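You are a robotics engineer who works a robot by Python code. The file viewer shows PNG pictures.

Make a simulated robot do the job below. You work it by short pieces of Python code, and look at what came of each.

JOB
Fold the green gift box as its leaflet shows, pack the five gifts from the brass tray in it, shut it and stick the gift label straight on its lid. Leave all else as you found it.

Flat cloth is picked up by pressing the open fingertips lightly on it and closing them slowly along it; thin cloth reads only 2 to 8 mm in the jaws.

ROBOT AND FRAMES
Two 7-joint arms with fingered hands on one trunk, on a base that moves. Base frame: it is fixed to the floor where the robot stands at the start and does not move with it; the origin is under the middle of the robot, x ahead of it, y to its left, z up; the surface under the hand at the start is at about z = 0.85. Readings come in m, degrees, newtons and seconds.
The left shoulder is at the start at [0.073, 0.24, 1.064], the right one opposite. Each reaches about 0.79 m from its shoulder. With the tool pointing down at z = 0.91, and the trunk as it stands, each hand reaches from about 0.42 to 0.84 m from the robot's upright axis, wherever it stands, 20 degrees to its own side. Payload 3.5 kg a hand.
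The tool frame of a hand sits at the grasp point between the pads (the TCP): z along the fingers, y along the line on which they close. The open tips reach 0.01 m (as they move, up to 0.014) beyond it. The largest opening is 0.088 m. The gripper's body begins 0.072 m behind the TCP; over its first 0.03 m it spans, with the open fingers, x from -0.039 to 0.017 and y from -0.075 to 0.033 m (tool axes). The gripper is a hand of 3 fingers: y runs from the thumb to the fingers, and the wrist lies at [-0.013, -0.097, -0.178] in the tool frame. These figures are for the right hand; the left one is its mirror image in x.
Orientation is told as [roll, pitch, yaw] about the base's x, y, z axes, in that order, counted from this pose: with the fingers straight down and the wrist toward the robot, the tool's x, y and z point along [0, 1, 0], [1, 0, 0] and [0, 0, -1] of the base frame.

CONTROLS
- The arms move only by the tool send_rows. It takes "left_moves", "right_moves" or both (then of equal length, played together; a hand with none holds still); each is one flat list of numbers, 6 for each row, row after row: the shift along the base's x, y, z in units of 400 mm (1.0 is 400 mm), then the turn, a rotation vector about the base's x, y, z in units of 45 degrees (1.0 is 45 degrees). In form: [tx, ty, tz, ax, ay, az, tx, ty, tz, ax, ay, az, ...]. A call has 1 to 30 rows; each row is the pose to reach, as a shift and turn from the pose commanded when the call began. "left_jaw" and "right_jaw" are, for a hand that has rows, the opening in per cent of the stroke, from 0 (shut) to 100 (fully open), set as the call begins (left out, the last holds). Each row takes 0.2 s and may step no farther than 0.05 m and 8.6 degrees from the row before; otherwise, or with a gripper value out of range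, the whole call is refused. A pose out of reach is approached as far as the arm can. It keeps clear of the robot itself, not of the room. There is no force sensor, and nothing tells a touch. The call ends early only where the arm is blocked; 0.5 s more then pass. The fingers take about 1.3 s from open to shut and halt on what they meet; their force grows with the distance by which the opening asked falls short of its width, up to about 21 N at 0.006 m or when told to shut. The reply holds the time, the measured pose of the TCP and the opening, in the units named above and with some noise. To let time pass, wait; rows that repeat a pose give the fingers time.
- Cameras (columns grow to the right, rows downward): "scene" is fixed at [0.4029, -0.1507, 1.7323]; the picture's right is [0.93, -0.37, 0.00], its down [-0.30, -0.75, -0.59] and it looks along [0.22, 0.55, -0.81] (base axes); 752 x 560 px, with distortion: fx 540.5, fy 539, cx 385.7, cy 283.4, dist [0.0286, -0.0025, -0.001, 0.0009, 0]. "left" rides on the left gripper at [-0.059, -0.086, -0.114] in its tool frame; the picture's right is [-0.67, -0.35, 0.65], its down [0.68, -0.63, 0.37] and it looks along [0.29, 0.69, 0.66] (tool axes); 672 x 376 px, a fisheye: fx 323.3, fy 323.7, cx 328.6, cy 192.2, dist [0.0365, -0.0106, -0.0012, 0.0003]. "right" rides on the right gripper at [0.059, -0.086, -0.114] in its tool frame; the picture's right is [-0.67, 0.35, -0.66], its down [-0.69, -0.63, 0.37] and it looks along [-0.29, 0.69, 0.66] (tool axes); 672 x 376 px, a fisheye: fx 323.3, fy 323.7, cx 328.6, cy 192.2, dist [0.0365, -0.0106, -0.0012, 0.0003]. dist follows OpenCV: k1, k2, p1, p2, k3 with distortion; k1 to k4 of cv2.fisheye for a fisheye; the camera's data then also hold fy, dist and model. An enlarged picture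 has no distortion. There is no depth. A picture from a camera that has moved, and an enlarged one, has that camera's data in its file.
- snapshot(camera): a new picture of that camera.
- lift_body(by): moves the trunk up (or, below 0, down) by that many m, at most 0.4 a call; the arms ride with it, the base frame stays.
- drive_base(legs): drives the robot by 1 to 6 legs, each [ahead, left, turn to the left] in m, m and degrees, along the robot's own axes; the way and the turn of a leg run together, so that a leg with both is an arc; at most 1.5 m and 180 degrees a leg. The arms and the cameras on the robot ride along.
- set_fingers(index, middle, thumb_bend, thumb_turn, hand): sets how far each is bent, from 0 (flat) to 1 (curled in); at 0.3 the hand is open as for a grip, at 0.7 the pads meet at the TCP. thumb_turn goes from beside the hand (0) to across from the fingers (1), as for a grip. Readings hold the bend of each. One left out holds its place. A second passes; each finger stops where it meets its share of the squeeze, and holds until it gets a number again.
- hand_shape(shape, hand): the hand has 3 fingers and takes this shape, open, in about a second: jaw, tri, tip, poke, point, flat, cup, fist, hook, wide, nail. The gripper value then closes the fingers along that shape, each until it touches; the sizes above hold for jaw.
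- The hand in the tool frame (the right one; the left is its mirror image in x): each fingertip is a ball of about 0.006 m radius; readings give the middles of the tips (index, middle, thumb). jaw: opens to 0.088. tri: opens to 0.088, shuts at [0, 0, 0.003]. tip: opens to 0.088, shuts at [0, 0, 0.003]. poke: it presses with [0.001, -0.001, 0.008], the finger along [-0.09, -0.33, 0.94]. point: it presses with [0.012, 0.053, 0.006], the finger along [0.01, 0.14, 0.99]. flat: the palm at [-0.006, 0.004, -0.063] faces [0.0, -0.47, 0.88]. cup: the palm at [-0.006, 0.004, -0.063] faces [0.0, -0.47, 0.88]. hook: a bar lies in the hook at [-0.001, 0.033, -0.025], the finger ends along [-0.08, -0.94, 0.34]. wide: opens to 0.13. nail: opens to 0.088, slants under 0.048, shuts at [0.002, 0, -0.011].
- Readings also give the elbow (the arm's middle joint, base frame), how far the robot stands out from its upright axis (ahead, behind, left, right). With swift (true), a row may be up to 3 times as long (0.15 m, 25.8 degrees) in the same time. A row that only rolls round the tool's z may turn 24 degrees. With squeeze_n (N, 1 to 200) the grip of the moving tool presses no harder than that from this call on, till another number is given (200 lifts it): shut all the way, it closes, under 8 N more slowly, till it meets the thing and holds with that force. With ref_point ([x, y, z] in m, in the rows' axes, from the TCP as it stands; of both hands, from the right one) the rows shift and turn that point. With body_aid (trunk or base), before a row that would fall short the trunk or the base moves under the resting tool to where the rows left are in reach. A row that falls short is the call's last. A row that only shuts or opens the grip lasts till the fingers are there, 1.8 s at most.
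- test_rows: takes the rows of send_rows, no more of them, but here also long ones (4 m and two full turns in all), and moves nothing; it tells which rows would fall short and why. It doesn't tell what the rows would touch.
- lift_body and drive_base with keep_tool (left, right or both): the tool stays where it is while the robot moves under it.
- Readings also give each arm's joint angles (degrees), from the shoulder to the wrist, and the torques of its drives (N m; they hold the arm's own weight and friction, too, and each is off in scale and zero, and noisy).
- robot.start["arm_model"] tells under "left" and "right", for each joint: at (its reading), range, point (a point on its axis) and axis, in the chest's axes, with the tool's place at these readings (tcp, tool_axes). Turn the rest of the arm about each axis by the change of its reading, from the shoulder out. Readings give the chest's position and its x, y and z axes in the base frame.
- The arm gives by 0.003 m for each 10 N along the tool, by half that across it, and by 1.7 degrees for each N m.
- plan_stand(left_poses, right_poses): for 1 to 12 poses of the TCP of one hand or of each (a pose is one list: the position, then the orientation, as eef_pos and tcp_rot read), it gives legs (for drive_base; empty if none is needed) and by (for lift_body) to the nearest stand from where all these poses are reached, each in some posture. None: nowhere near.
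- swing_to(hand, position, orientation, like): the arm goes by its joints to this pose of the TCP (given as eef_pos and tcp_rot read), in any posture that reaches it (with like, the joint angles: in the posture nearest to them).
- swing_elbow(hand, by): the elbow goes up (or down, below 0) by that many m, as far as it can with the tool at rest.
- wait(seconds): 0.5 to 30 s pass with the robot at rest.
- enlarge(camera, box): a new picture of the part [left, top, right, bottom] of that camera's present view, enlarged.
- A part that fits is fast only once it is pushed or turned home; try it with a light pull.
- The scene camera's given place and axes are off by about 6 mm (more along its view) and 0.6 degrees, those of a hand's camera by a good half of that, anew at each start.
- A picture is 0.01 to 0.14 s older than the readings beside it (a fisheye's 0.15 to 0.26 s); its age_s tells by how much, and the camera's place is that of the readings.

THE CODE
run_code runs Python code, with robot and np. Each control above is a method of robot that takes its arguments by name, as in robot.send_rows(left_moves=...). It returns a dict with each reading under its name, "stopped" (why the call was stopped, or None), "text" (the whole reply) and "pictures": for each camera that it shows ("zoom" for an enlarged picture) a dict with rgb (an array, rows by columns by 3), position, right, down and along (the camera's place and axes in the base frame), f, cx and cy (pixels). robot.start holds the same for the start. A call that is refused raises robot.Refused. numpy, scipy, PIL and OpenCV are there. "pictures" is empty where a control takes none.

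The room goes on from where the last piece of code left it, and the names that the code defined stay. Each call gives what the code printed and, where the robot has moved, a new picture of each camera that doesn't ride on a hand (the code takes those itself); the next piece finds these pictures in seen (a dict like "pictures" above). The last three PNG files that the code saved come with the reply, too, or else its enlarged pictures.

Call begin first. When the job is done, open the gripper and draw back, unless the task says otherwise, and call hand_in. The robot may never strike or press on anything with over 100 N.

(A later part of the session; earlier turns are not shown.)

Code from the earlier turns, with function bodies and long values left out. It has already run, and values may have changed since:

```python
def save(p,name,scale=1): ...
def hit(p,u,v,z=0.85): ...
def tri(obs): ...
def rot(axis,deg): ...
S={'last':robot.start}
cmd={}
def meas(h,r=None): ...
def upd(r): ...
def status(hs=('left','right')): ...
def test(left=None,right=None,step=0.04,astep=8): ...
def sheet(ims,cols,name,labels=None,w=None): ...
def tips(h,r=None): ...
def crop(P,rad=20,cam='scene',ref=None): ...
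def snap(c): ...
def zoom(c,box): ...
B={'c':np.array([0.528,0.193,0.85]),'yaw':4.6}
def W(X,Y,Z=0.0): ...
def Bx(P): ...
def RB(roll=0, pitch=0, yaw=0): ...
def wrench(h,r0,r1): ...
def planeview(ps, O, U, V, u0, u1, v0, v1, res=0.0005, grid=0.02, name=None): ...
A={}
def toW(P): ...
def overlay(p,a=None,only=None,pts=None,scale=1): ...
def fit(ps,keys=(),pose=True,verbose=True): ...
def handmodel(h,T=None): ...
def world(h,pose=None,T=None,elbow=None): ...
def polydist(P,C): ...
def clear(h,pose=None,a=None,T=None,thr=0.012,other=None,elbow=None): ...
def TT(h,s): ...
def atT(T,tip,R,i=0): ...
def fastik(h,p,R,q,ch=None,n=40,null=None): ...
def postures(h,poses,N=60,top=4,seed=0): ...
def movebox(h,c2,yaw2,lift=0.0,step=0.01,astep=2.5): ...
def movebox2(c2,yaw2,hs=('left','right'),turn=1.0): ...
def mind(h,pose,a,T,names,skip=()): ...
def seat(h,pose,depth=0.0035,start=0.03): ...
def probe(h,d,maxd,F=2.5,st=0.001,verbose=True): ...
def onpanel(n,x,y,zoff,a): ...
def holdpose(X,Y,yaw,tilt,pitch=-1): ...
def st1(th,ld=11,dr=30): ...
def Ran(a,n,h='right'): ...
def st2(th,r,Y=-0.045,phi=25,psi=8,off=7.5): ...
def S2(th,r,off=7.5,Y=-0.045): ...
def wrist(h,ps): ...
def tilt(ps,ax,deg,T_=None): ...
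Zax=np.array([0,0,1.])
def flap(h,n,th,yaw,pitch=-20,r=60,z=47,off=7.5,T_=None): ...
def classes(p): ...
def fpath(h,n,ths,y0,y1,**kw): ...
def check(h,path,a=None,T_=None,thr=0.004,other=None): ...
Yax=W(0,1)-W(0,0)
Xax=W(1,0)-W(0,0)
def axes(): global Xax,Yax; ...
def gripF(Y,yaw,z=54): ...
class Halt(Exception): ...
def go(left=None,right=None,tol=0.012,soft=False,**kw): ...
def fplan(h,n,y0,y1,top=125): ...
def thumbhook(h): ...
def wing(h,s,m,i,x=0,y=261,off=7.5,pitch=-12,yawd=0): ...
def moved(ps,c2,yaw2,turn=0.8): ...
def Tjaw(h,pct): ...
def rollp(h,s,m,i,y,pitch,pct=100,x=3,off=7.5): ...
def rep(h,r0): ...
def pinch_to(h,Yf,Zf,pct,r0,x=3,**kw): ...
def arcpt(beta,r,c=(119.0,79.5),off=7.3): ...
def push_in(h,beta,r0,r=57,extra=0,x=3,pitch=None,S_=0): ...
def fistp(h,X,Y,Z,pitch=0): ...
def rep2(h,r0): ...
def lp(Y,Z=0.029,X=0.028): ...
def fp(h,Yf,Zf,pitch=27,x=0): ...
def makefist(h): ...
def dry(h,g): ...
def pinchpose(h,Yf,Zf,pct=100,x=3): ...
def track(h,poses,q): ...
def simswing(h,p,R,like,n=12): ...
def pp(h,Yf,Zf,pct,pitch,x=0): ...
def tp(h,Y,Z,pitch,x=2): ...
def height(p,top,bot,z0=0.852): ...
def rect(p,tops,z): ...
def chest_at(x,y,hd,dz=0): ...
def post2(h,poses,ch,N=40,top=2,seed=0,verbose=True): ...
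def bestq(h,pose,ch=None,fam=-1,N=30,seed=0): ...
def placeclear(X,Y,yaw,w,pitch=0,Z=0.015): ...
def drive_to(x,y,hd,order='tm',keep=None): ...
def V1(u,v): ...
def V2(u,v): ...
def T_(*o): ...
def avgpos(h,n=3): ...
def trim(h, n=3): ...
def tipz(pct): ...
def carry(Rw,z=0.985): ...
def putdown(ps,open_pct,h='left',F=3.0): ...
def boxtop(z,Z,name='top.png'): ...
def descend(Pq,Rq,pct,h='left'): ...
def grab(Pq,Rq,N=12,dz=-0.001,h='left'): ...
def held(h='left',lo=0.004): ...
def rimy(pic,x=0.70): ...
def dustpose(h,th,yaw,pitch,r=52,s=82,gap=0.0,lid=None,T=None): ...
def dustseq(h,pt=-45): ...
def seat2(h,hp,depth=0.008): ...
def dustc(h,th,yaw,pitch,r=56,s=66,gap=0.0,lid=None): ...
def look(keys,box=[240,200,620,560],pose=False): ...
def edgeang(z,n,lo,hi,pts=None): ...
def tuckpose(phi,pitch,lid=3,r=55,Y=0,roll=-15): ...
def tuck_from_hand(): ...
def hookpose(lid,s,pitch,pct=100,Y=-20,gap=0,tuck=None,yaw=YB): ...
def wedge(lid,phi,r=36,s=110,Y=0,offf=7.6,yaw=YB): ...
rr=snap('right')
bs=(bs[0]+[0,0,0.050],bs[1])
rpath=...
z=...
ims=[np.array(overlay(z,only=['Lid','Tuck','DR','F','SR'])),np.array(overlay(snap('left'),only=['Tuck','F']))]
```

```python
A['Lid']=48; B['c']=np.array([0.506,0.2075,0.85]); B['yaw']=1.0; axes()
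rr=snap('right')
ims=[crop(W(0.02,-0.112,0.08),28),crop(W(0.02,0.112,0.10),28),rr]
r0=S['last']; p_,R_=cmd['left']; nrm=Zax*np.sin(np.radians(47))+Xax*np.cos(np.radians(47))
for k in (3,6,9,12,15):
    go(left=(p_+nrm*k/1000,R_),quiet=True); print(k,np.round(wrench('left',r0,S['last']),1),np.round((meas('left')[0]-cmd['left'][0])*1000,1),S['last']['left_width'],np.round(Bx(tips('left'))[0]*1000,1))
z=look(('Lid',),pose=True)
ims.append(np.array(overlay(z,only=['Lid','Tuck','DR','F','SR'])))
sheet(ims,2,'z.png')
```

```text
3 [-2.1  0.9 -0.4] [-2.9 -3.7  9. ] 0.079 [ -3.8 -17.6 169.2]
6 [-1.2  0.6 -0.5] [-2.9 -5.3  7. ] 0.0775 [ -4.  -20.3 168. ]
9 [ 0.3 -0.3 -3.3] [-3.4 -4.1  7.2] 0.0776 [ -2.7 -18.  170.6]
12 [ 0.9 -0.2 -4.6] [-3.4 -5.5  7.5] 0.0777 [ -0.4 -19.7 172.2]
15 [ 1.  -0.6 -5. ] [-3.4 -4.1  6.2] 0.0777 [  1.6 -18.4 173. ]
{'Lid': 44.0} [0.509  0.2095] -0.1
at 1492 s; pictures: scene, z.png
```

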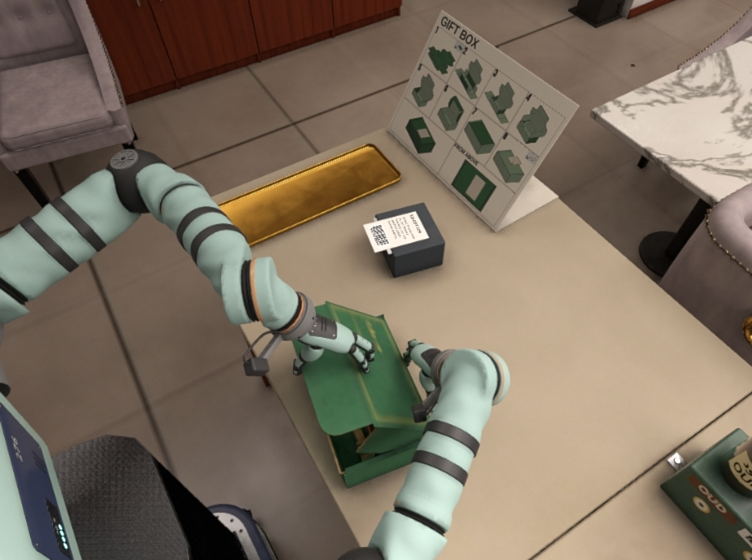

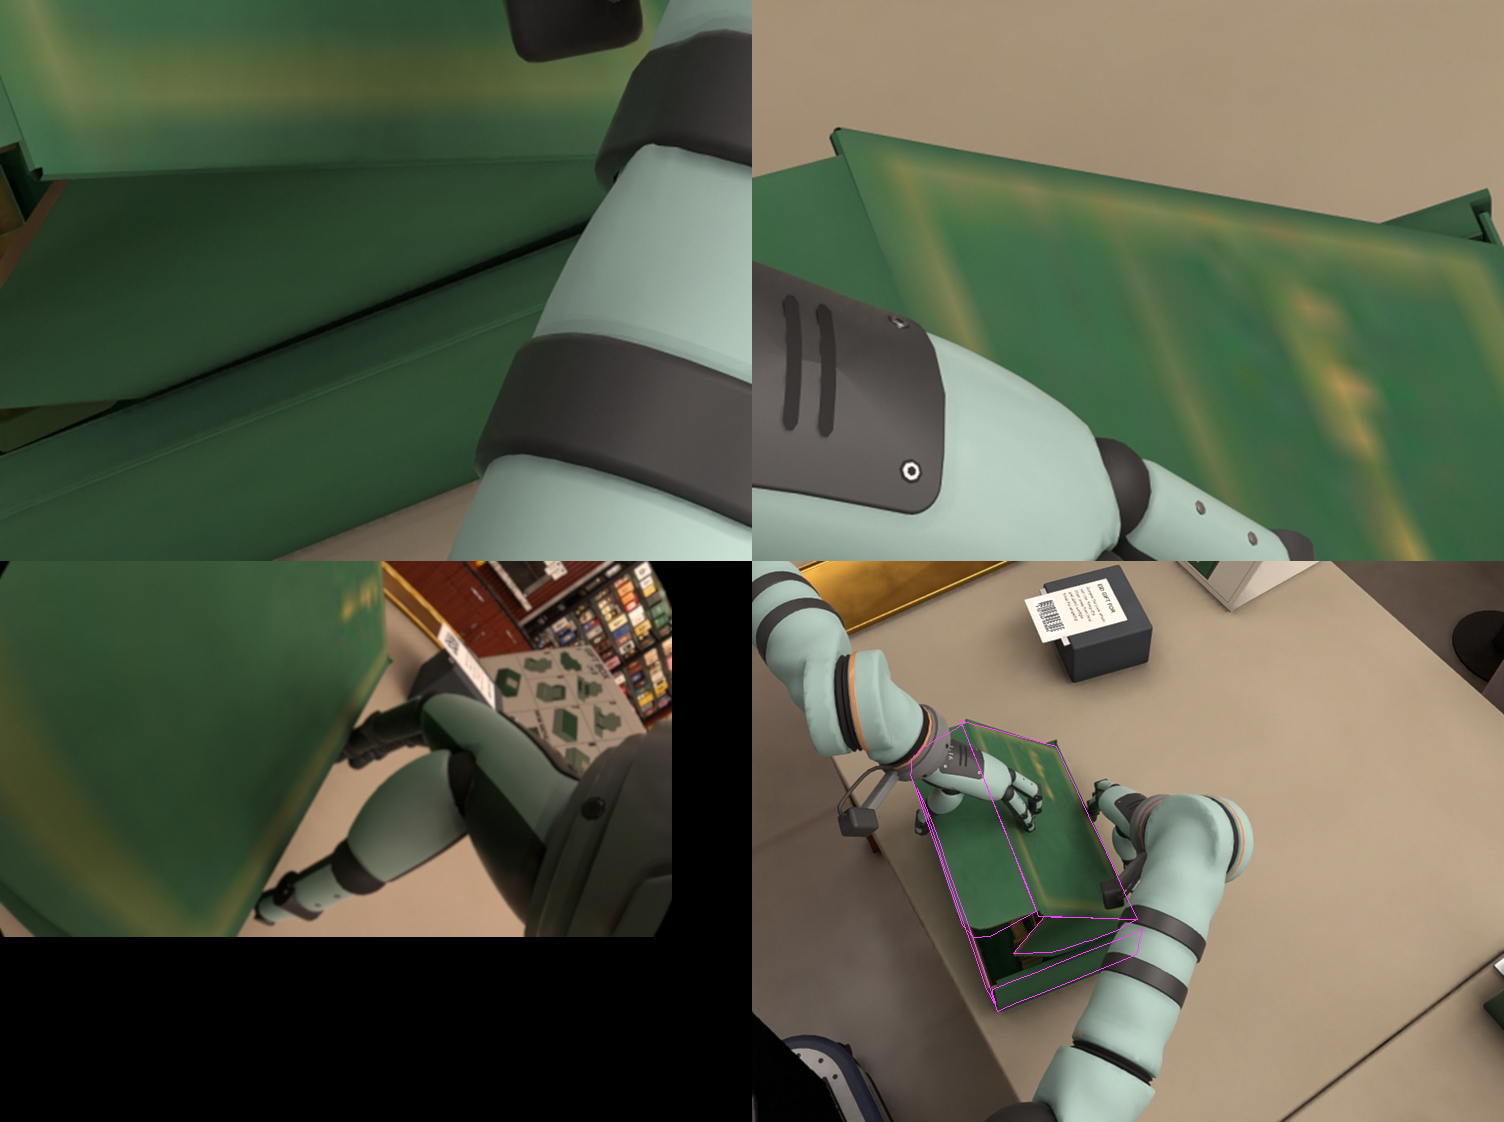

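```python
print(trim('left')); A['Tuck']=65; axes()
PCT=62; YW=-15
def wedge2(lid,phi,r=36,Y=0,gap=0,pct=None,yaw=None):
    pct=pct or PCT; yaw=YW if yaw is None else yaw
    a=dict(A); a.update(Lid=lid,Tuck=phi); Tj=Tjaw('left',pct); Pt=onpanel('Tuck',305+r,Y,-7.4-gap,a)
    O=onpanel('Lid',250,0,-7.6,a); nrm=O-onpanel('Lid',250,0,0,a); nrm/=np.linalg.norm(nrm)
    best=None
    for pitch in np.arange(-60,40,0.25):
        Rr=RB(0,pitch,0)@rot([0,0,1],-yaw); p_=Pt-Rr@Tj[2]; d=((p_+Tj[:2]@Rr.T-O)@nrm).min()
        if best is None or abs(d)<best[0]: best=(abs(d),pitch,p_,Rr)
    return (best[2],best[3]),a,best[1]
for lid,phi,gap in ((46,65,8),(47,65,0),(50,80,0),(54,92,0),(57,100,0),(66,100,0),(73,100,0)):
    ps_,a,pt=wedge2(lid,phi,gap=gap); tp_=Bx(ps_[0]+Tjaw('left',PCT)@ps_[1].T)*1000
    print(lid,phi,pt,np.round(tp_[[0,2]]).tolist(),clear('left',ps_,a,Tjaw('left',PCT),thr=0.006,other=world('right')))
print(np.round(Bx(tips('left'))*1000,1).tolist())
print(test(left=[wedge2(*t)[0] for t in ((47,65),(54,92),(57,100),(66,100),(73,100))]))
```

```text
[-3.4 -4.   6.2]
46 65 11.0 [[-6.0, -22.0, 172.0], [-67.0, 0.0, 186.0]] Lid/idx3:1 Lid/mid3:2
47 65 6.25 [[-4.0, -22.0, 167.0], [-66.0, -0.0, 176.0]] Tuck/th3:0 Lid/idx3:1 Lid/mid3:3
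50 80 -2.25 [[-5.0, -22.0, 159.0], [-68.0, 0.0, 159.0]] Tuck/th3:0 Lid/idx3:1 Lid/mid3:3
54 92 -8.75 [[-6.0, -22.0, 150.0], [-69.0, 0.0, 142.0]] Tuck/th3:0 Lid/idx3:1 Lid/mid3:3
57 100 -12.5 [[-6.0, -22.0, 143.0], [-68.0, 0.0, 131.0]] Tuck/th3:0 Lid/idx3:1 Lid/mid3:3
66 100 -21.5 [[-15.0, -22.0, 129.0], [-75.0, 0.0, 107.0]] Tuck/th3:0 Lid/idx3:1 Lid/mid3:3
73 100 -28.5 [[-21.0, -22.0, 117.0], [-78.0, 0.0, 88.0]] Tuck/th3:0 Lid/idx3:1 Lid/mid3:3
[[-0.9, -20.1, 173.2], [4.4, -6.3, 173.8], [-95.6, 9.0, 185.4]]
every row is in reach
left fingertips at the last pose, as now bent (base frame): [[0.5, 0.185, 0.971], [0.505, 0.198, 0.974], [0.416, 0.215, 0.928]]
at 1496 s; pictures: scene
```

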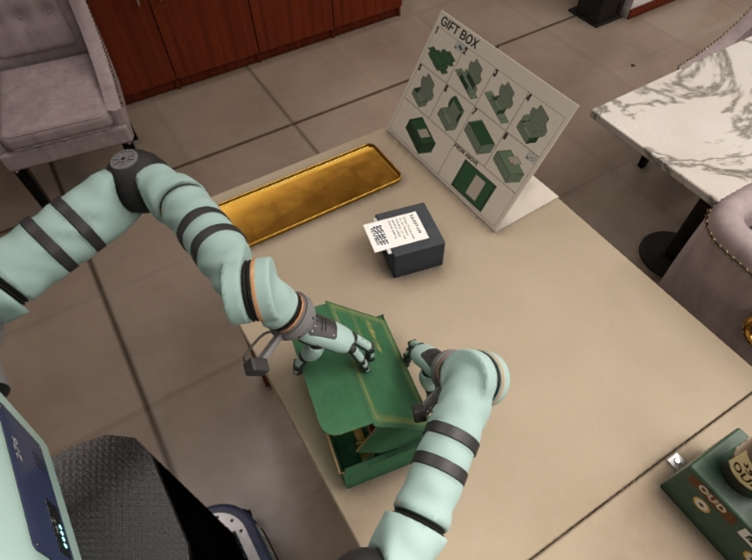

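```python
ps_,a,pt=wedge2(45,65,gap=10)
go(left=ps_,left_jaw=PCT,squeeze_n=200,step=0.006,astep=3,quiet=True); upd(robot.wait(seconds=0.6)); print(S['last']['left_width'],S['last']['left_fingertips'],np.round(Bx(tips('left'))*1000,1).tolist())
r0=S['last']; ims=[]
for lid,phi in ((47,65),(50,80),(53,91)):
    ps_,a,pt=wedge2(lid,phi); go(left=ps_,step=0.004,astep=2.5,quiet=True)
    print(lid,phi,np.round((meas('left')[0]-cmd['left'][0])*1000,1),S['last']['left_width'],np.round(Bx(tips('left'))[[0,2]]*1000,1).tolist(),'R',np.round(Bx(tips('right'))[[0,2],0]*1000,1))
    A.update(Lid=lid,Tuck=phi)
z=zoom('scene',[240,260,520,520]); l=snap('left')
sheet([np.array(overlay(z,only=['Lid','Tuck','DR','F','SR'])),np.array(overlay(l,only=['Tuck','F']))],2,'z.png')
```

```text
0.0349 [[-0.0053, 0.0235, 0.0032], [0.0096, 0.0284, 0.0027], [-0.0013, -0.0169, 0.0018]] [[-10.6, -18.0, 174.5], [-2.1, -4.9, 173.1], [-47.3, -3.7, 184.3]]
47 65 [ 1.9  0.9 -3.4] 0.0553 [[-0.1, -21.5, 165.9], [-66.0, 0.6, 174.8]] R [85.2 93.1]
50 80 [ 1.5  1.7 -4.3] 0.0556 [[-5.1, -20.6, 158.0], [-66.4, 1.9, 155.1]] R [85.2 92.9]
53 91 [ 1.4  1.  -3.2] 0.0547 [[-5.8, -21.4, 151.4], [-67.8, 1.4, 142.9]] R [85.1 92.8]
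at 1504 s; pictures: scene, z.png
```

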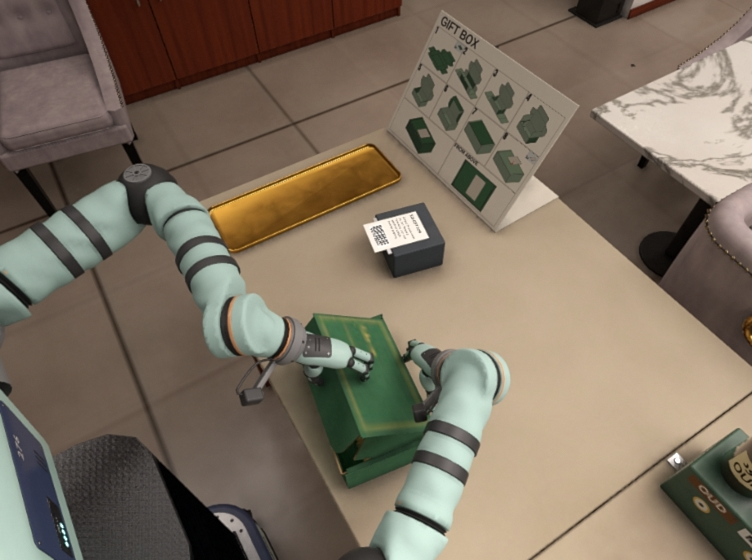

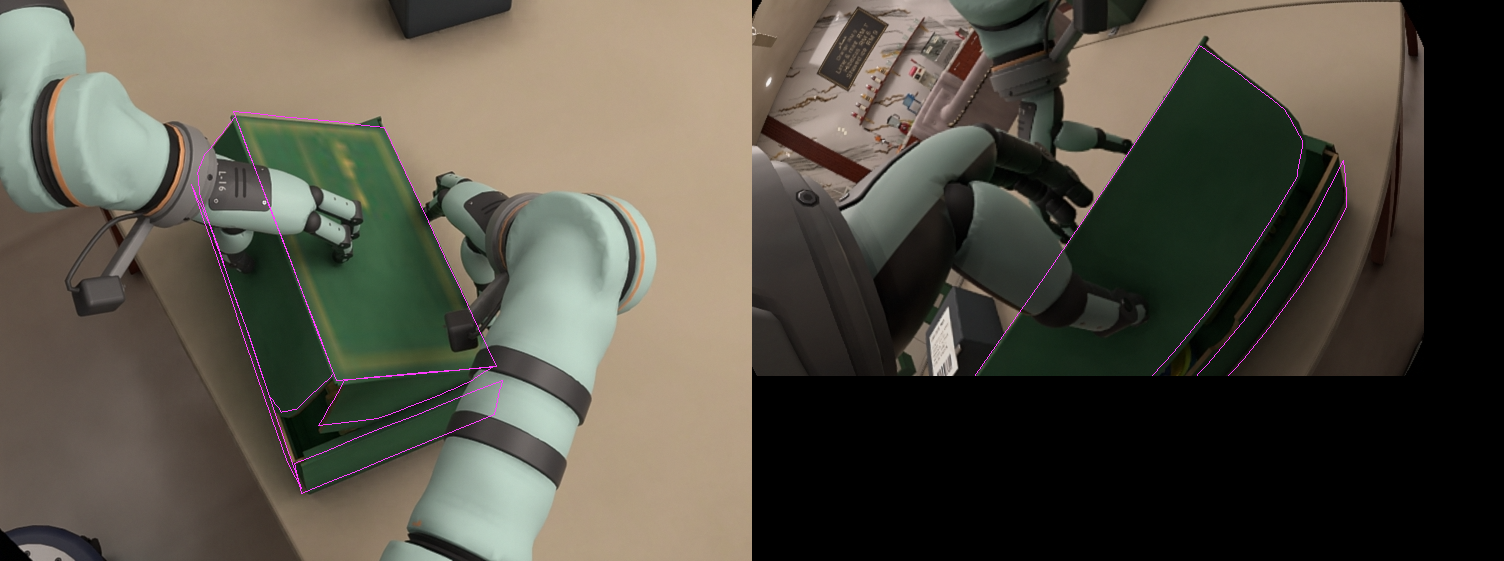

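```python
print(trim('left',2))
for lid,phi in ((56,99),(60,102),(62,102)):
    ps_,a,pt=wedge2(lid,phi); go(left=ps_,step=0.004,astep=2.5,quiet=True)
    print(lid,phi,np.round((meas('left')[0]-cmd['left'][0])*1000,1),S['last']['left_width'],np.round(Bx(tips('left'))[[0,2]]*1000,1).tolist(),'R',np.round(Bx(tips('right'))[[0,2],0]*1000,1))
    A.update(Lid=lid,Tuck=phi)
l=snap('left'); zs=crop(W(-0.072,-0.095,0.085),22); zl=crop(W(-0.075,-0.07,0.08),55,'left',l)
sheet([np.array(overlay(zs,only=['Tuck','F'])),np.array(overlay(zl,only=['Tuck','F']))],2,'z.png'); sheet([zs,zl],2,'z2.png')
```

```text
[ 1.5  0.8 -3.3]
56 99 [-2.3  0.6 -1.4] 0.0534 [[-9.8, -21.7, 145.9], [-70.1, 1.5, 134.1]] R [85.4 93.3]
60 102 [-1.5  0.1 -1. ] 0.0571 [[-12.1, -22.2, 139.0], [-72.0, -0.3, 122.8]] R [84.8 93.2]
62 102 [-1.8  1.1 -1.8] 0.0517 [[-14.5, -21.1, 135.1], [-72.0, 0.8, 117.7]] R [84.5 93.5]
at 1509 s; pictures: scene, z.png, z2.png
```

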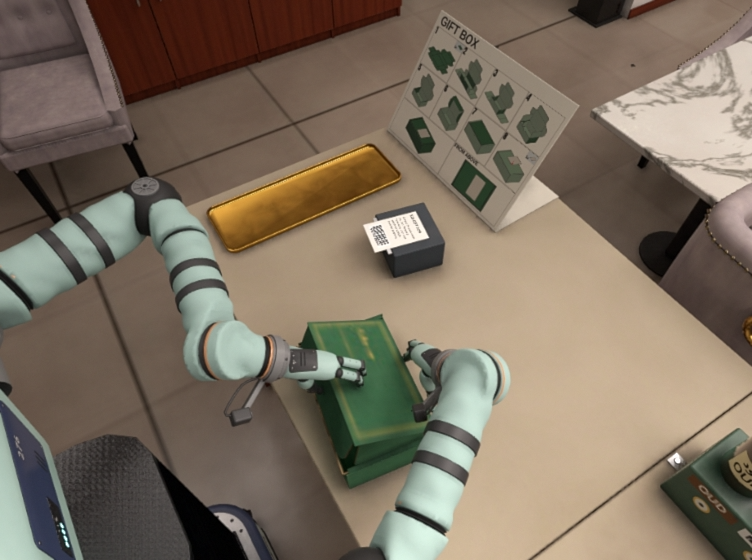

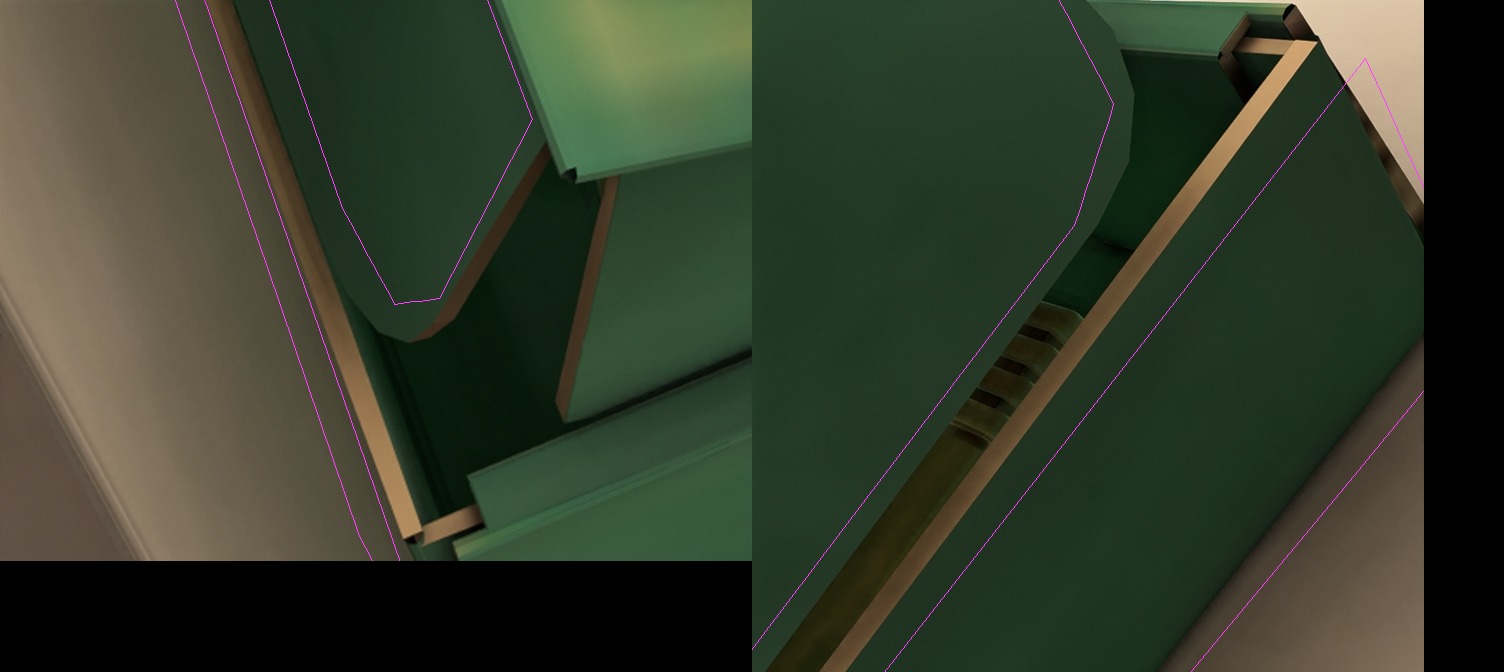

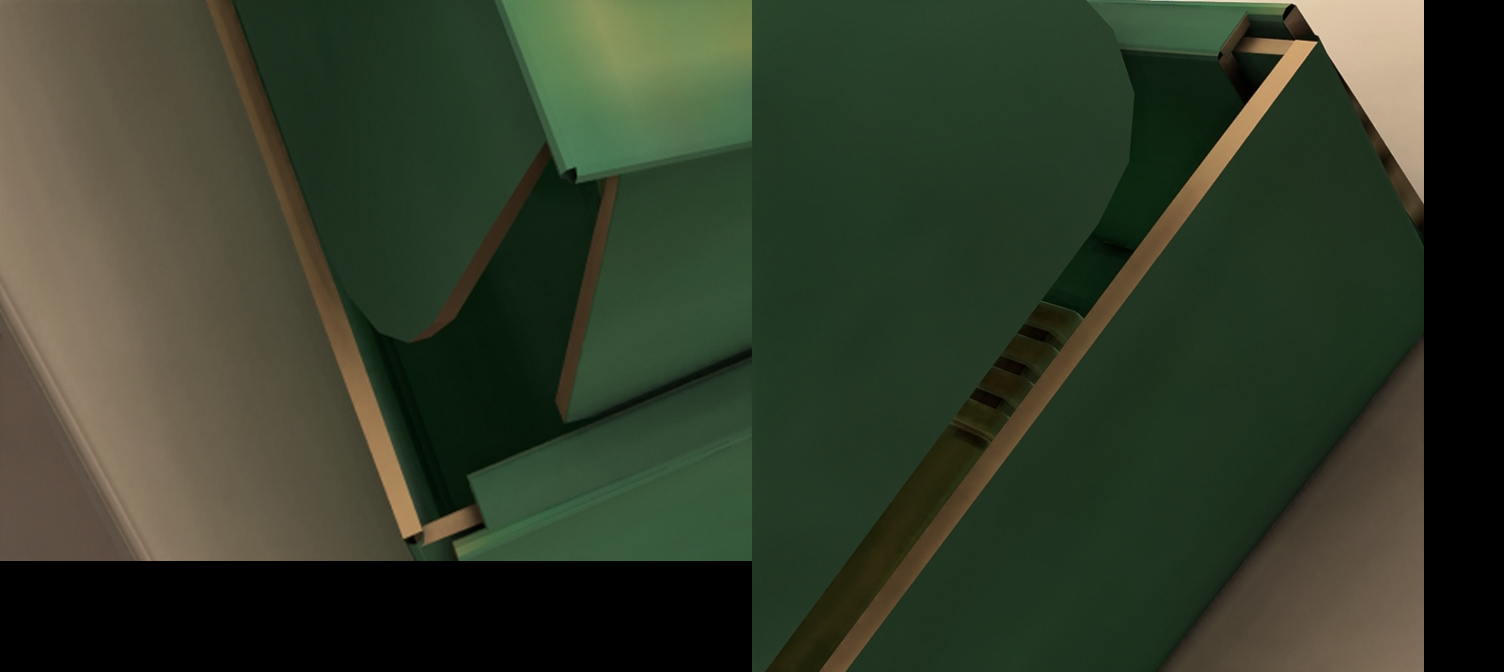

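```python
def TB(*o):
    X,r=tri(o); b=Bx(X)*1000; print(np.round(b,1),np.round(r*1000,1)); return b
print('wall top outer/inner'); TB((zs,404,538),(zl,1317-752,41)); TB((zs,422,532),(zl,1295-752,40))
print('tuck'); t1=TB((zs,345,293),(zl,1098-752,224)); TB((zs,378,332),(zl,1130-752,161)); TB((zs,408,343),(zl,1134-752,93))
print('strip corner'); TB((zs,468,476),(zl,1222-752,55))
zz=zoom('scene',[300,300,420,390]); print('lid corners',[np.round(Bx(hit(zz,*uv,0.85+0.0775))*1000,1) for uv in ()])
save(np.array(overlay(zoom('scene',[280,290,460,500]),only=['Lid','Tuck','DR','F','SR','ML'])),'z.png')
```

```text
wall top outer/inner
[ -78.5 -119.9   75.3] [0.6 0.6]
[ -76.2 -119.9   75.3] [0.8 0.8]
tuck
[-74.1 -89.2  78.3] [3. 3.]
[-73. -97.  81.] [1.7 1.7]
[ -71.3 -102.7   87.7] [0.4 0.4]
strip corner
[ -69.4 -116.3   76. ] [0.4 0.4]
lid corners []
at 1509 s; pictures: z.png
```

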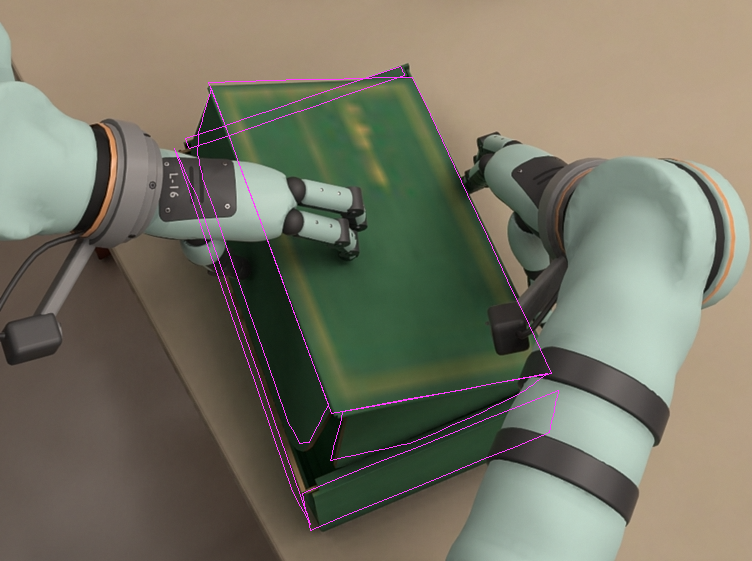

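```python
B['c']=B['c']+Xax*0.003
ims=[]; r0=S['last']
for lid,phi in ((61,102),(64,102),(67,102),(70,101)):
    ps_,a,pt=wedge2(lid,phi); go(left=ps_,step=0.003,astep=2,quiet=True)
    print(lid,phi,np.round((meas('left')[0]-cmd['left'][0])*1000,1),S['last']['left_width'],np.round(Bx(tips('left'))[[0,2]]*1000,1).tolist(),np.round(wrench('left',r0,S['last']),1))
    A.update(Lid=lid,Tuck=phi)
    if lid in (64,70): ims+=[crop(W(-0.072,-0.095,0.08),22),crop(W(-0.075,-0.07,0.075),55,'left')]
sheet(ims,2,'z.png',w=650)
```

```text
61 102 [-2.   0.9 -1.2] 0.0566 [[-13.7, -21.3, 137.4], [-74.1, 0.3, 118.8]] [ 1.1 -1.4 -1.2]
64 102 [-0.3  1.1 -2.8] 0.0523 [[-15.1, -21.0, 130.7], [-73.2, 0.4, 111.6]] [ 0.3 -1.  -0.7]
67 102 [-0.4 -0.4 -1.5] 0.0544 [[-18.1, -22.5, 127.2], [-75.0, 0.4, 104.5]] [ 1.   0.6 -0.6]
70 101 [-0.   1.9 -1. ] 0.0539 [[-21.0, -20.4, 122.8], [-77.2, 2.2, 95.9]] [ 1.7 -0.7 -1. ]
at 1513 s; pictures: scene, z.png
```

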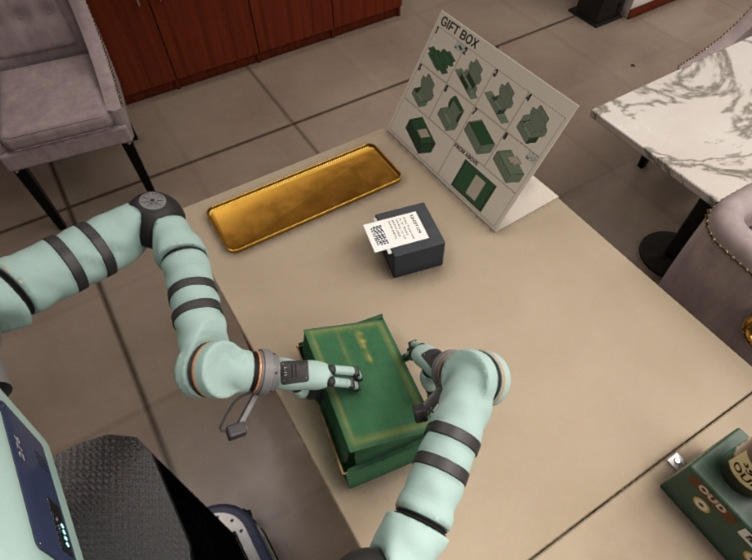

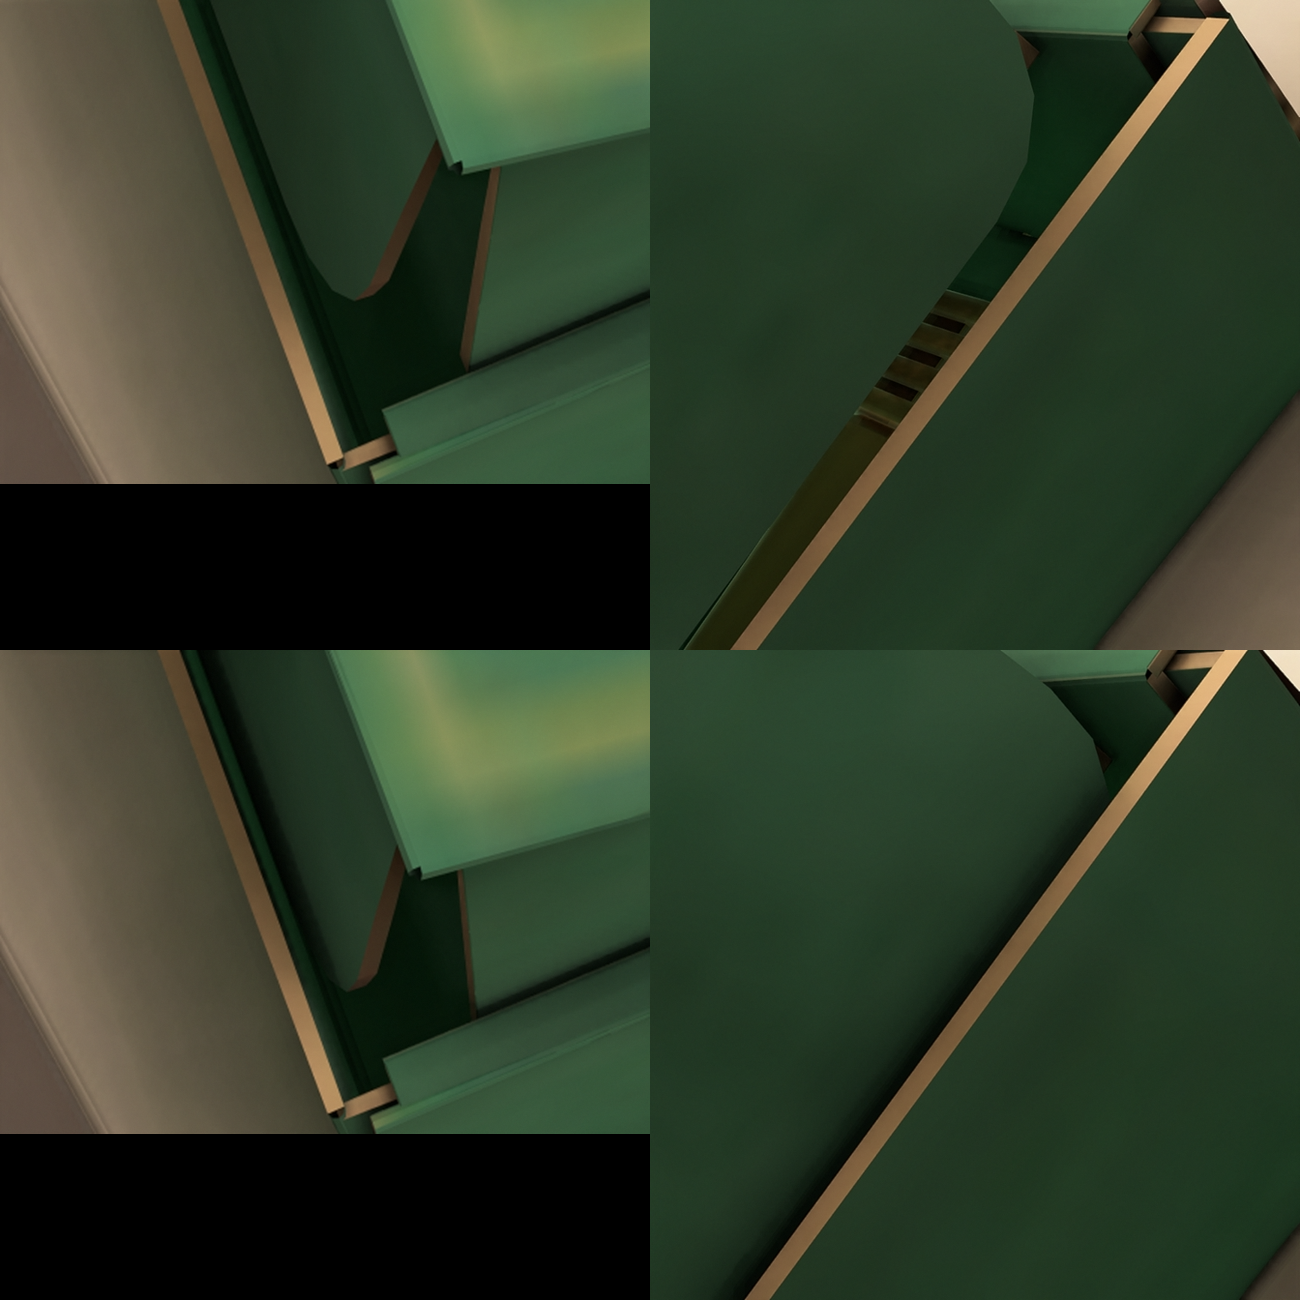

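```python
ps_,a,pt=wedge2(73,100); go(left=ps_,step=0.003,astep=2,quiet=True); print(pt)
ims=[]
for lid,s_,pt in ((75,110,-22),(78,112,-13),(81,114,-5),(85,116,2),(88,118,4)):
    ps_,a=hookpose(lid,s_,pt,pct=PCT,yaw=YW,Y=-21); go(left=ps_,step=0.004,astep=2.5,quiet=True)
    print(lid,np.round((meas('left')[0]-cmd['left'][0])*1000,1),S['last']['left_width'],np.round(Bx(tips('left'))[[0,2]]*1000,1).tolist())
    A.update(Lid=lid)
    if lid in (81,88): ims+=[crop(W(-0.072,-0.095,0.08),22),snap('left')]
sheet(ims,2,'z.png',w=650)
```

```text
-28.5
75 [ 1.8  0.6 -1.3] 0.057 [[-23.1, -21.3, 113.9], [-81.6, 0.9, 90.8]]
78 [0.6 2.  0. ] 0.0548 [[-26.9, -19.5, 110.7], [-89.2, 2.3, 96.5]]
81 [ 1.   1.6 -1.7] 0.0535 [[-31.3, -19.1, 104.2], [-93.4, 1.7, 98.1]]
85 [ 1.4 -0.  -0.2] 0.0536 [[-34.4, -21.6, 98.6], [-96.6, 0.1, 99.8]]
88 [-1.   1.2 -2.1] 0.0532 [[-42.7, -33.0, 91.0], [-105.1, -11.5, 94.3]]
at 1520 s; pictures: scene, z.png
```

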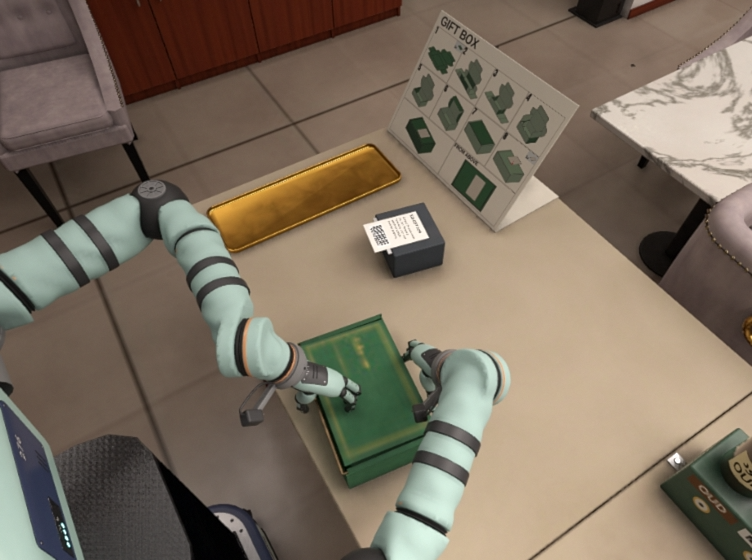

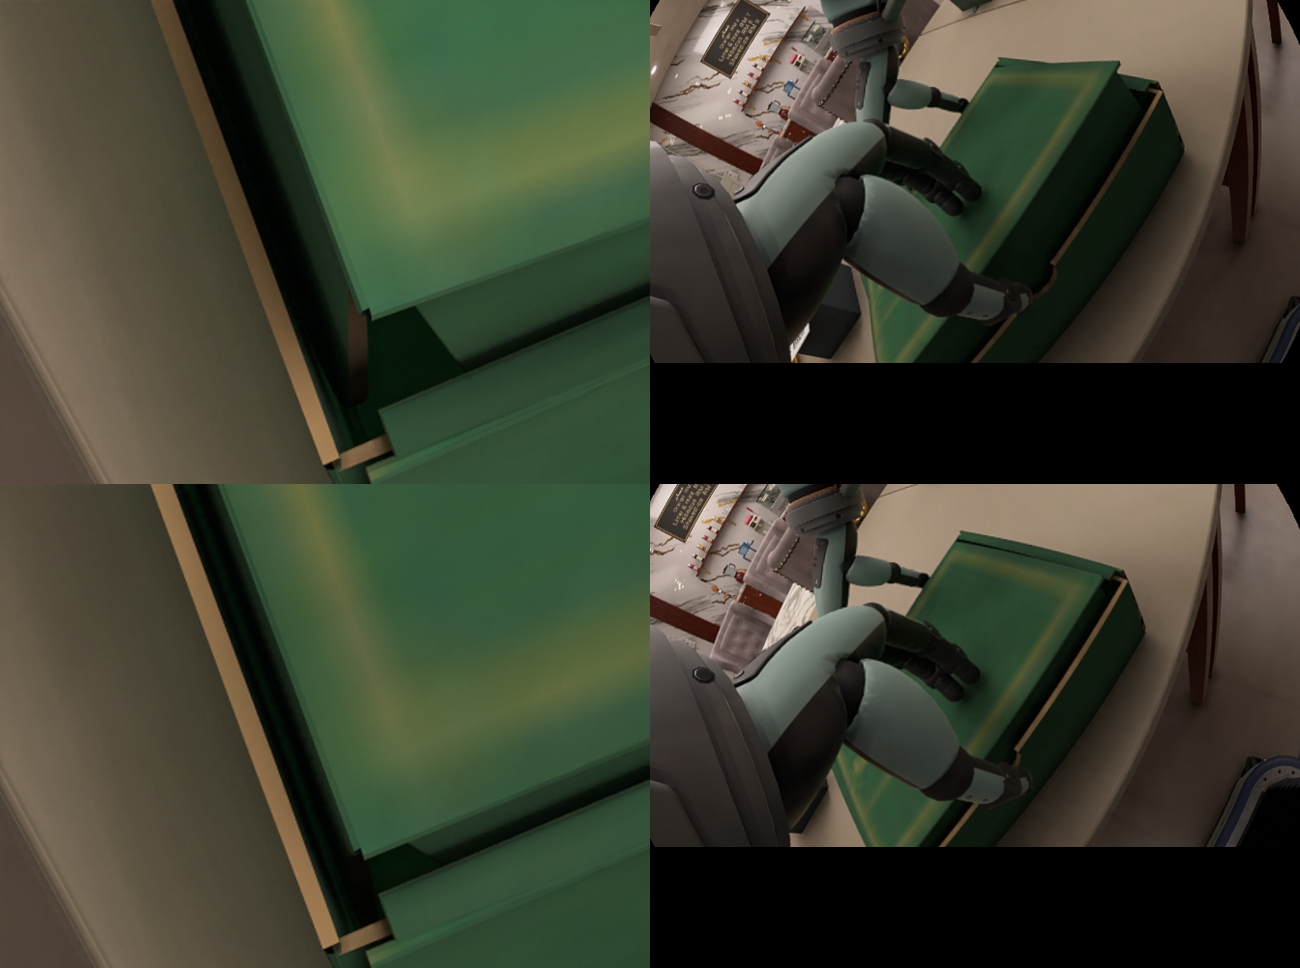

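```python
p_,R_=cmd['left']; r0=S['last']
for k in range(2,24,2):
    go(left=(p_-[0,0,k/1000],R_),quiet=True); f=wrench('left',r0,S['last'])
    print(k,np.round(f,1),np.round((meas('left')[0]-cmd['left'][0])*1000,1),np.round(Bx(tips('left'))[:,2]*1000,1))
    if f[2]>9: break
ims=[crop(W(-0.072,-0.095,0.08),22),snap('left')]
sheet(ims,2,'z.png')
```

```text
2 [-0.3 -0.7 -0.6] [-1.   1.2 -1.4] [89.7 88.9 93. ]
4 [-0.4 -1.3 -0.8] [-0.4  0.1 -0.7] [88.4 87.6 91.7]
6 [-0.4 -0.9 -0.3] [ 0.4  0.1 -1.4] [85.8 85.5 88.9]
8 [-0.2 -0.5 -0.5] [ 1.6  0.3 -1. ] [84.2 83.2 87.3]
10 [-0.2 -0.8  1.9] [ 1.1 -0.6 -0.1] [83.1 82.1 86.2]
12 [-0.7 -0.5  5.3] [ 1.5 -0.3 -0.4] [80.9 81.4 83.8]
14 [-0.3 -1.   9.9] [ 1.3 -0.1  1.5] [80.8 80.1 83.7]
at 1524 s; pictures: scene, z.png
```

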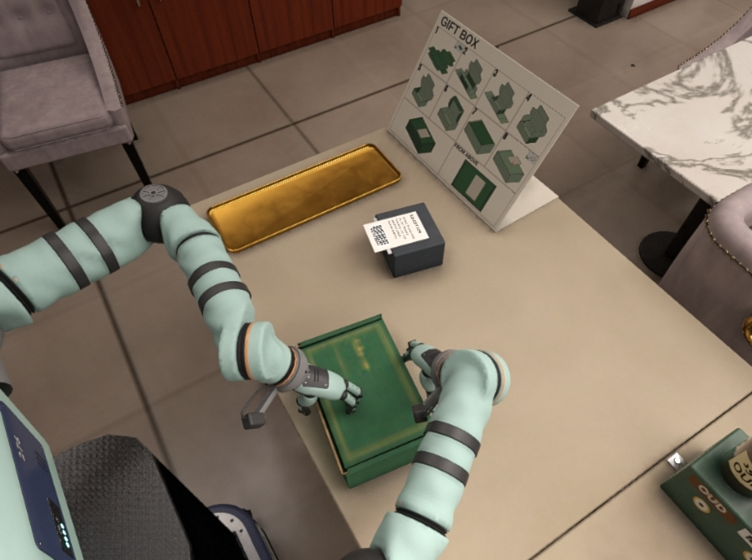

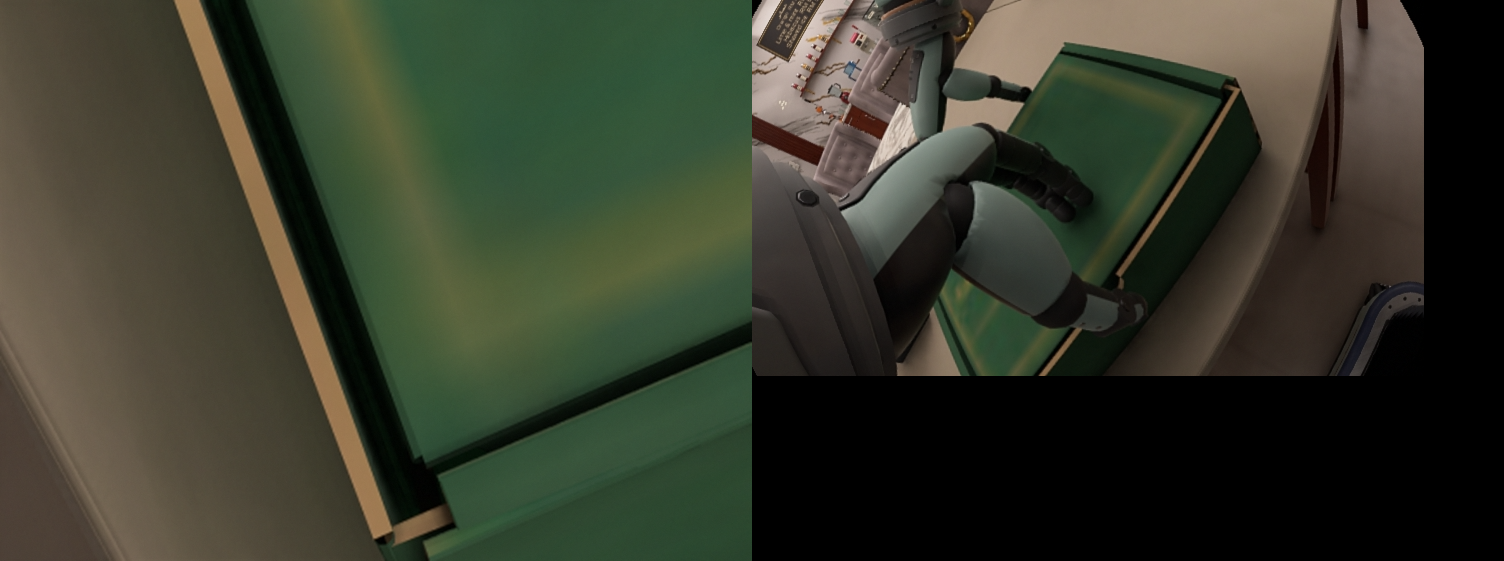

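```python
p_,R_=cmd['left']
go(left=(p_+[0,0,0.03],R_),step=0.005,quiet=True)
go(right=[(bs[0]+Xax*0.02,bs[1]),(bs[0]+Xax*0.02+[0,0,0.09]-Yax*0.05,bs[1]),(W(0.0,-0.30,0.18),RB(0,0,70))],quiet=True)
c1=crop(W(-0.072,-0.095,0.08),22)
go(left=(W(-0.05,0.17,0.19),RB(0,0,-50)),quiet=True)
upd(robot.wait(seconds=8))
c2=crop(W(-0.072,-0.095,0.08),22); z=zoom('scene',[270,295,470,500]); l=snap('left')
sheet([c1,c2,z,l],2,'z.png')
```

```text
at 1539 s; pictures: scene, z.png
```

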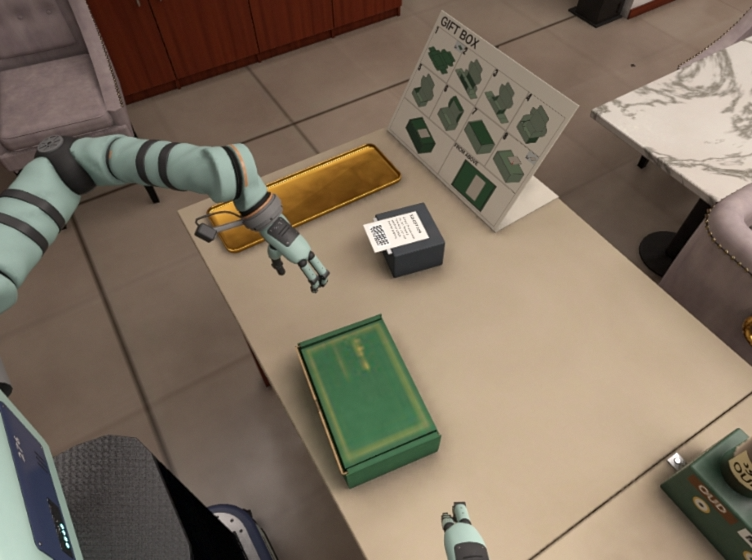

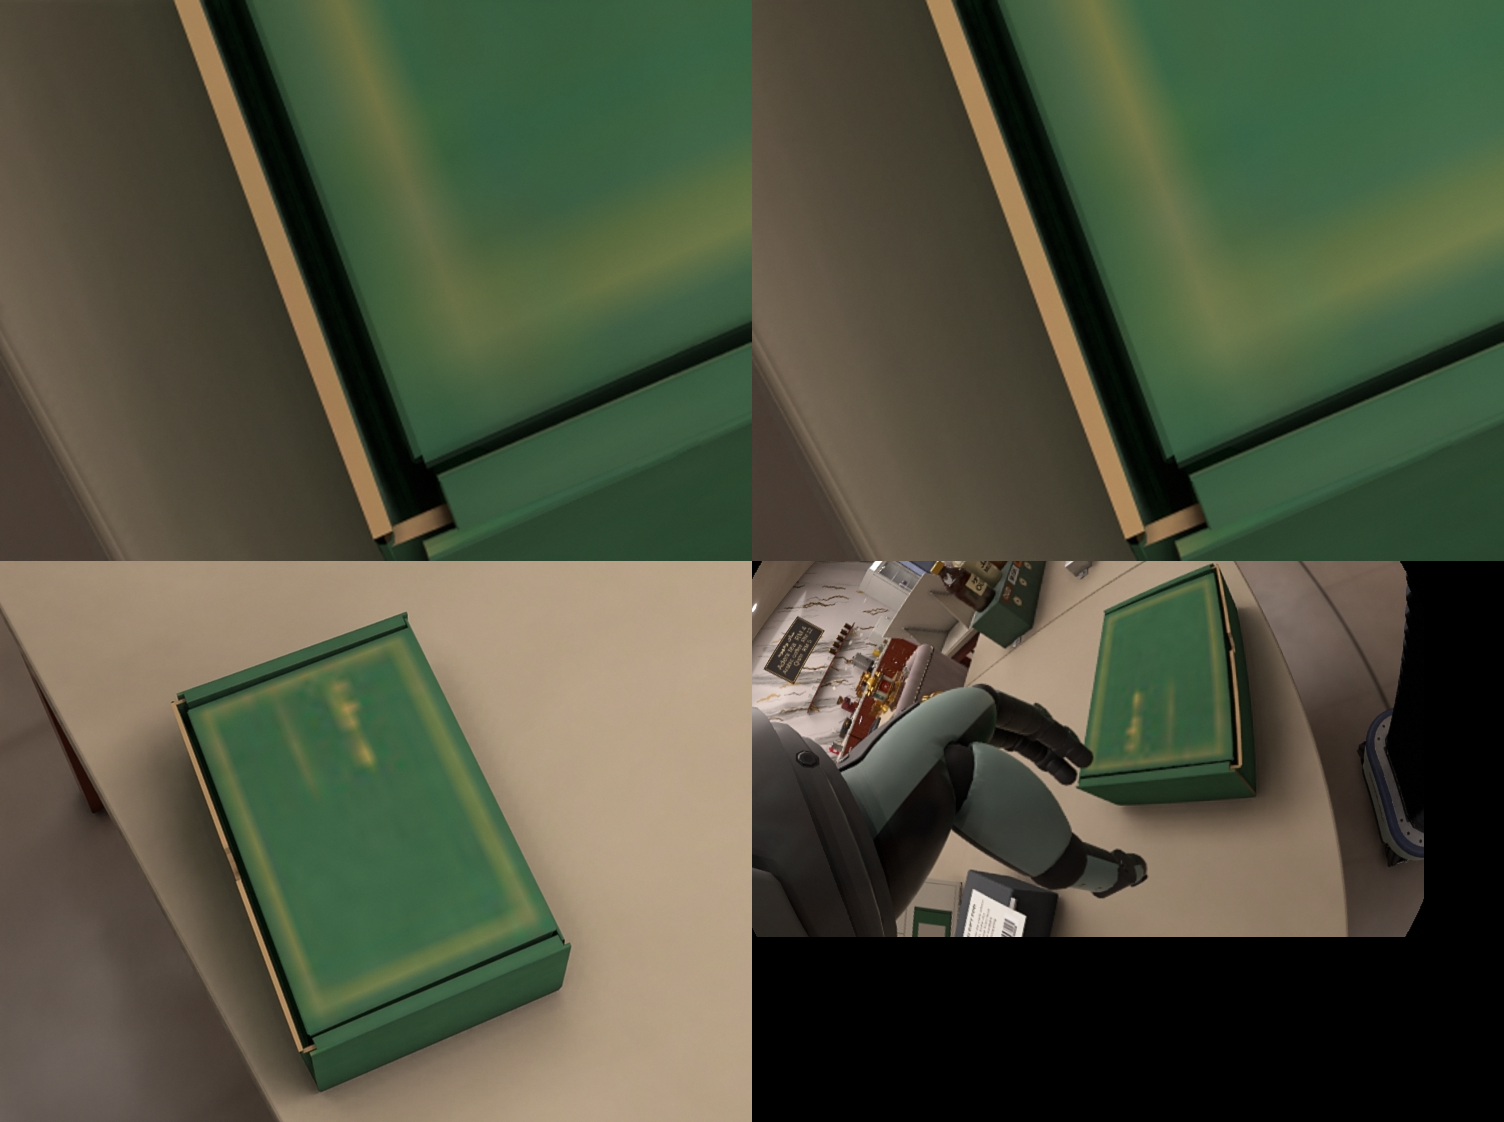

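```python
go(left=(W(-0.06,0.06,0.20),RB(0,25,-25)),quiet=True)
l=snap('left'); save(l,'l.png',1.5)
go(left=(W(-0.05,0.17,0.19),RB(0,0,-50)),quiet=True)
A.update(Lid=93,Tuck=86,B=89,F=85.5)
z=zoom('scene',[270,295,470,500]); fit([z],keys=('F','B')); axes()
planeview(z,W(0,0,0.076),Xax,Yax,-0.10,0.10,-0.14,0.14,res=0.00025,grid=0.02,name='top.png')
planeview(l,W(0,0,0.076),Xax,Yax,-0.10,0.10,-0.14,0.14,res=0.00025,grid=0.02,name='top2.png')
```

```text
box [0.512  0.2085 0.85  ] yaw 1.0 {'F': 84.0, 'B': 91.5, 'Lid': 93.0, 'DR': 90.0, 'BR': 90.0, 'FR': 90.0, 'BL': 90.0, 'FL': 90.0, 'SL': 90.0, 'ML': 90.0, 'IL': 90.0, 'SR': 90.0, 'MR': 90.0, 'IR': 90.0, 'DL': 91.5, 'Tuck': 86.0}
at 1543 s; pictures: scene, l.png, top.png, top2.png
```

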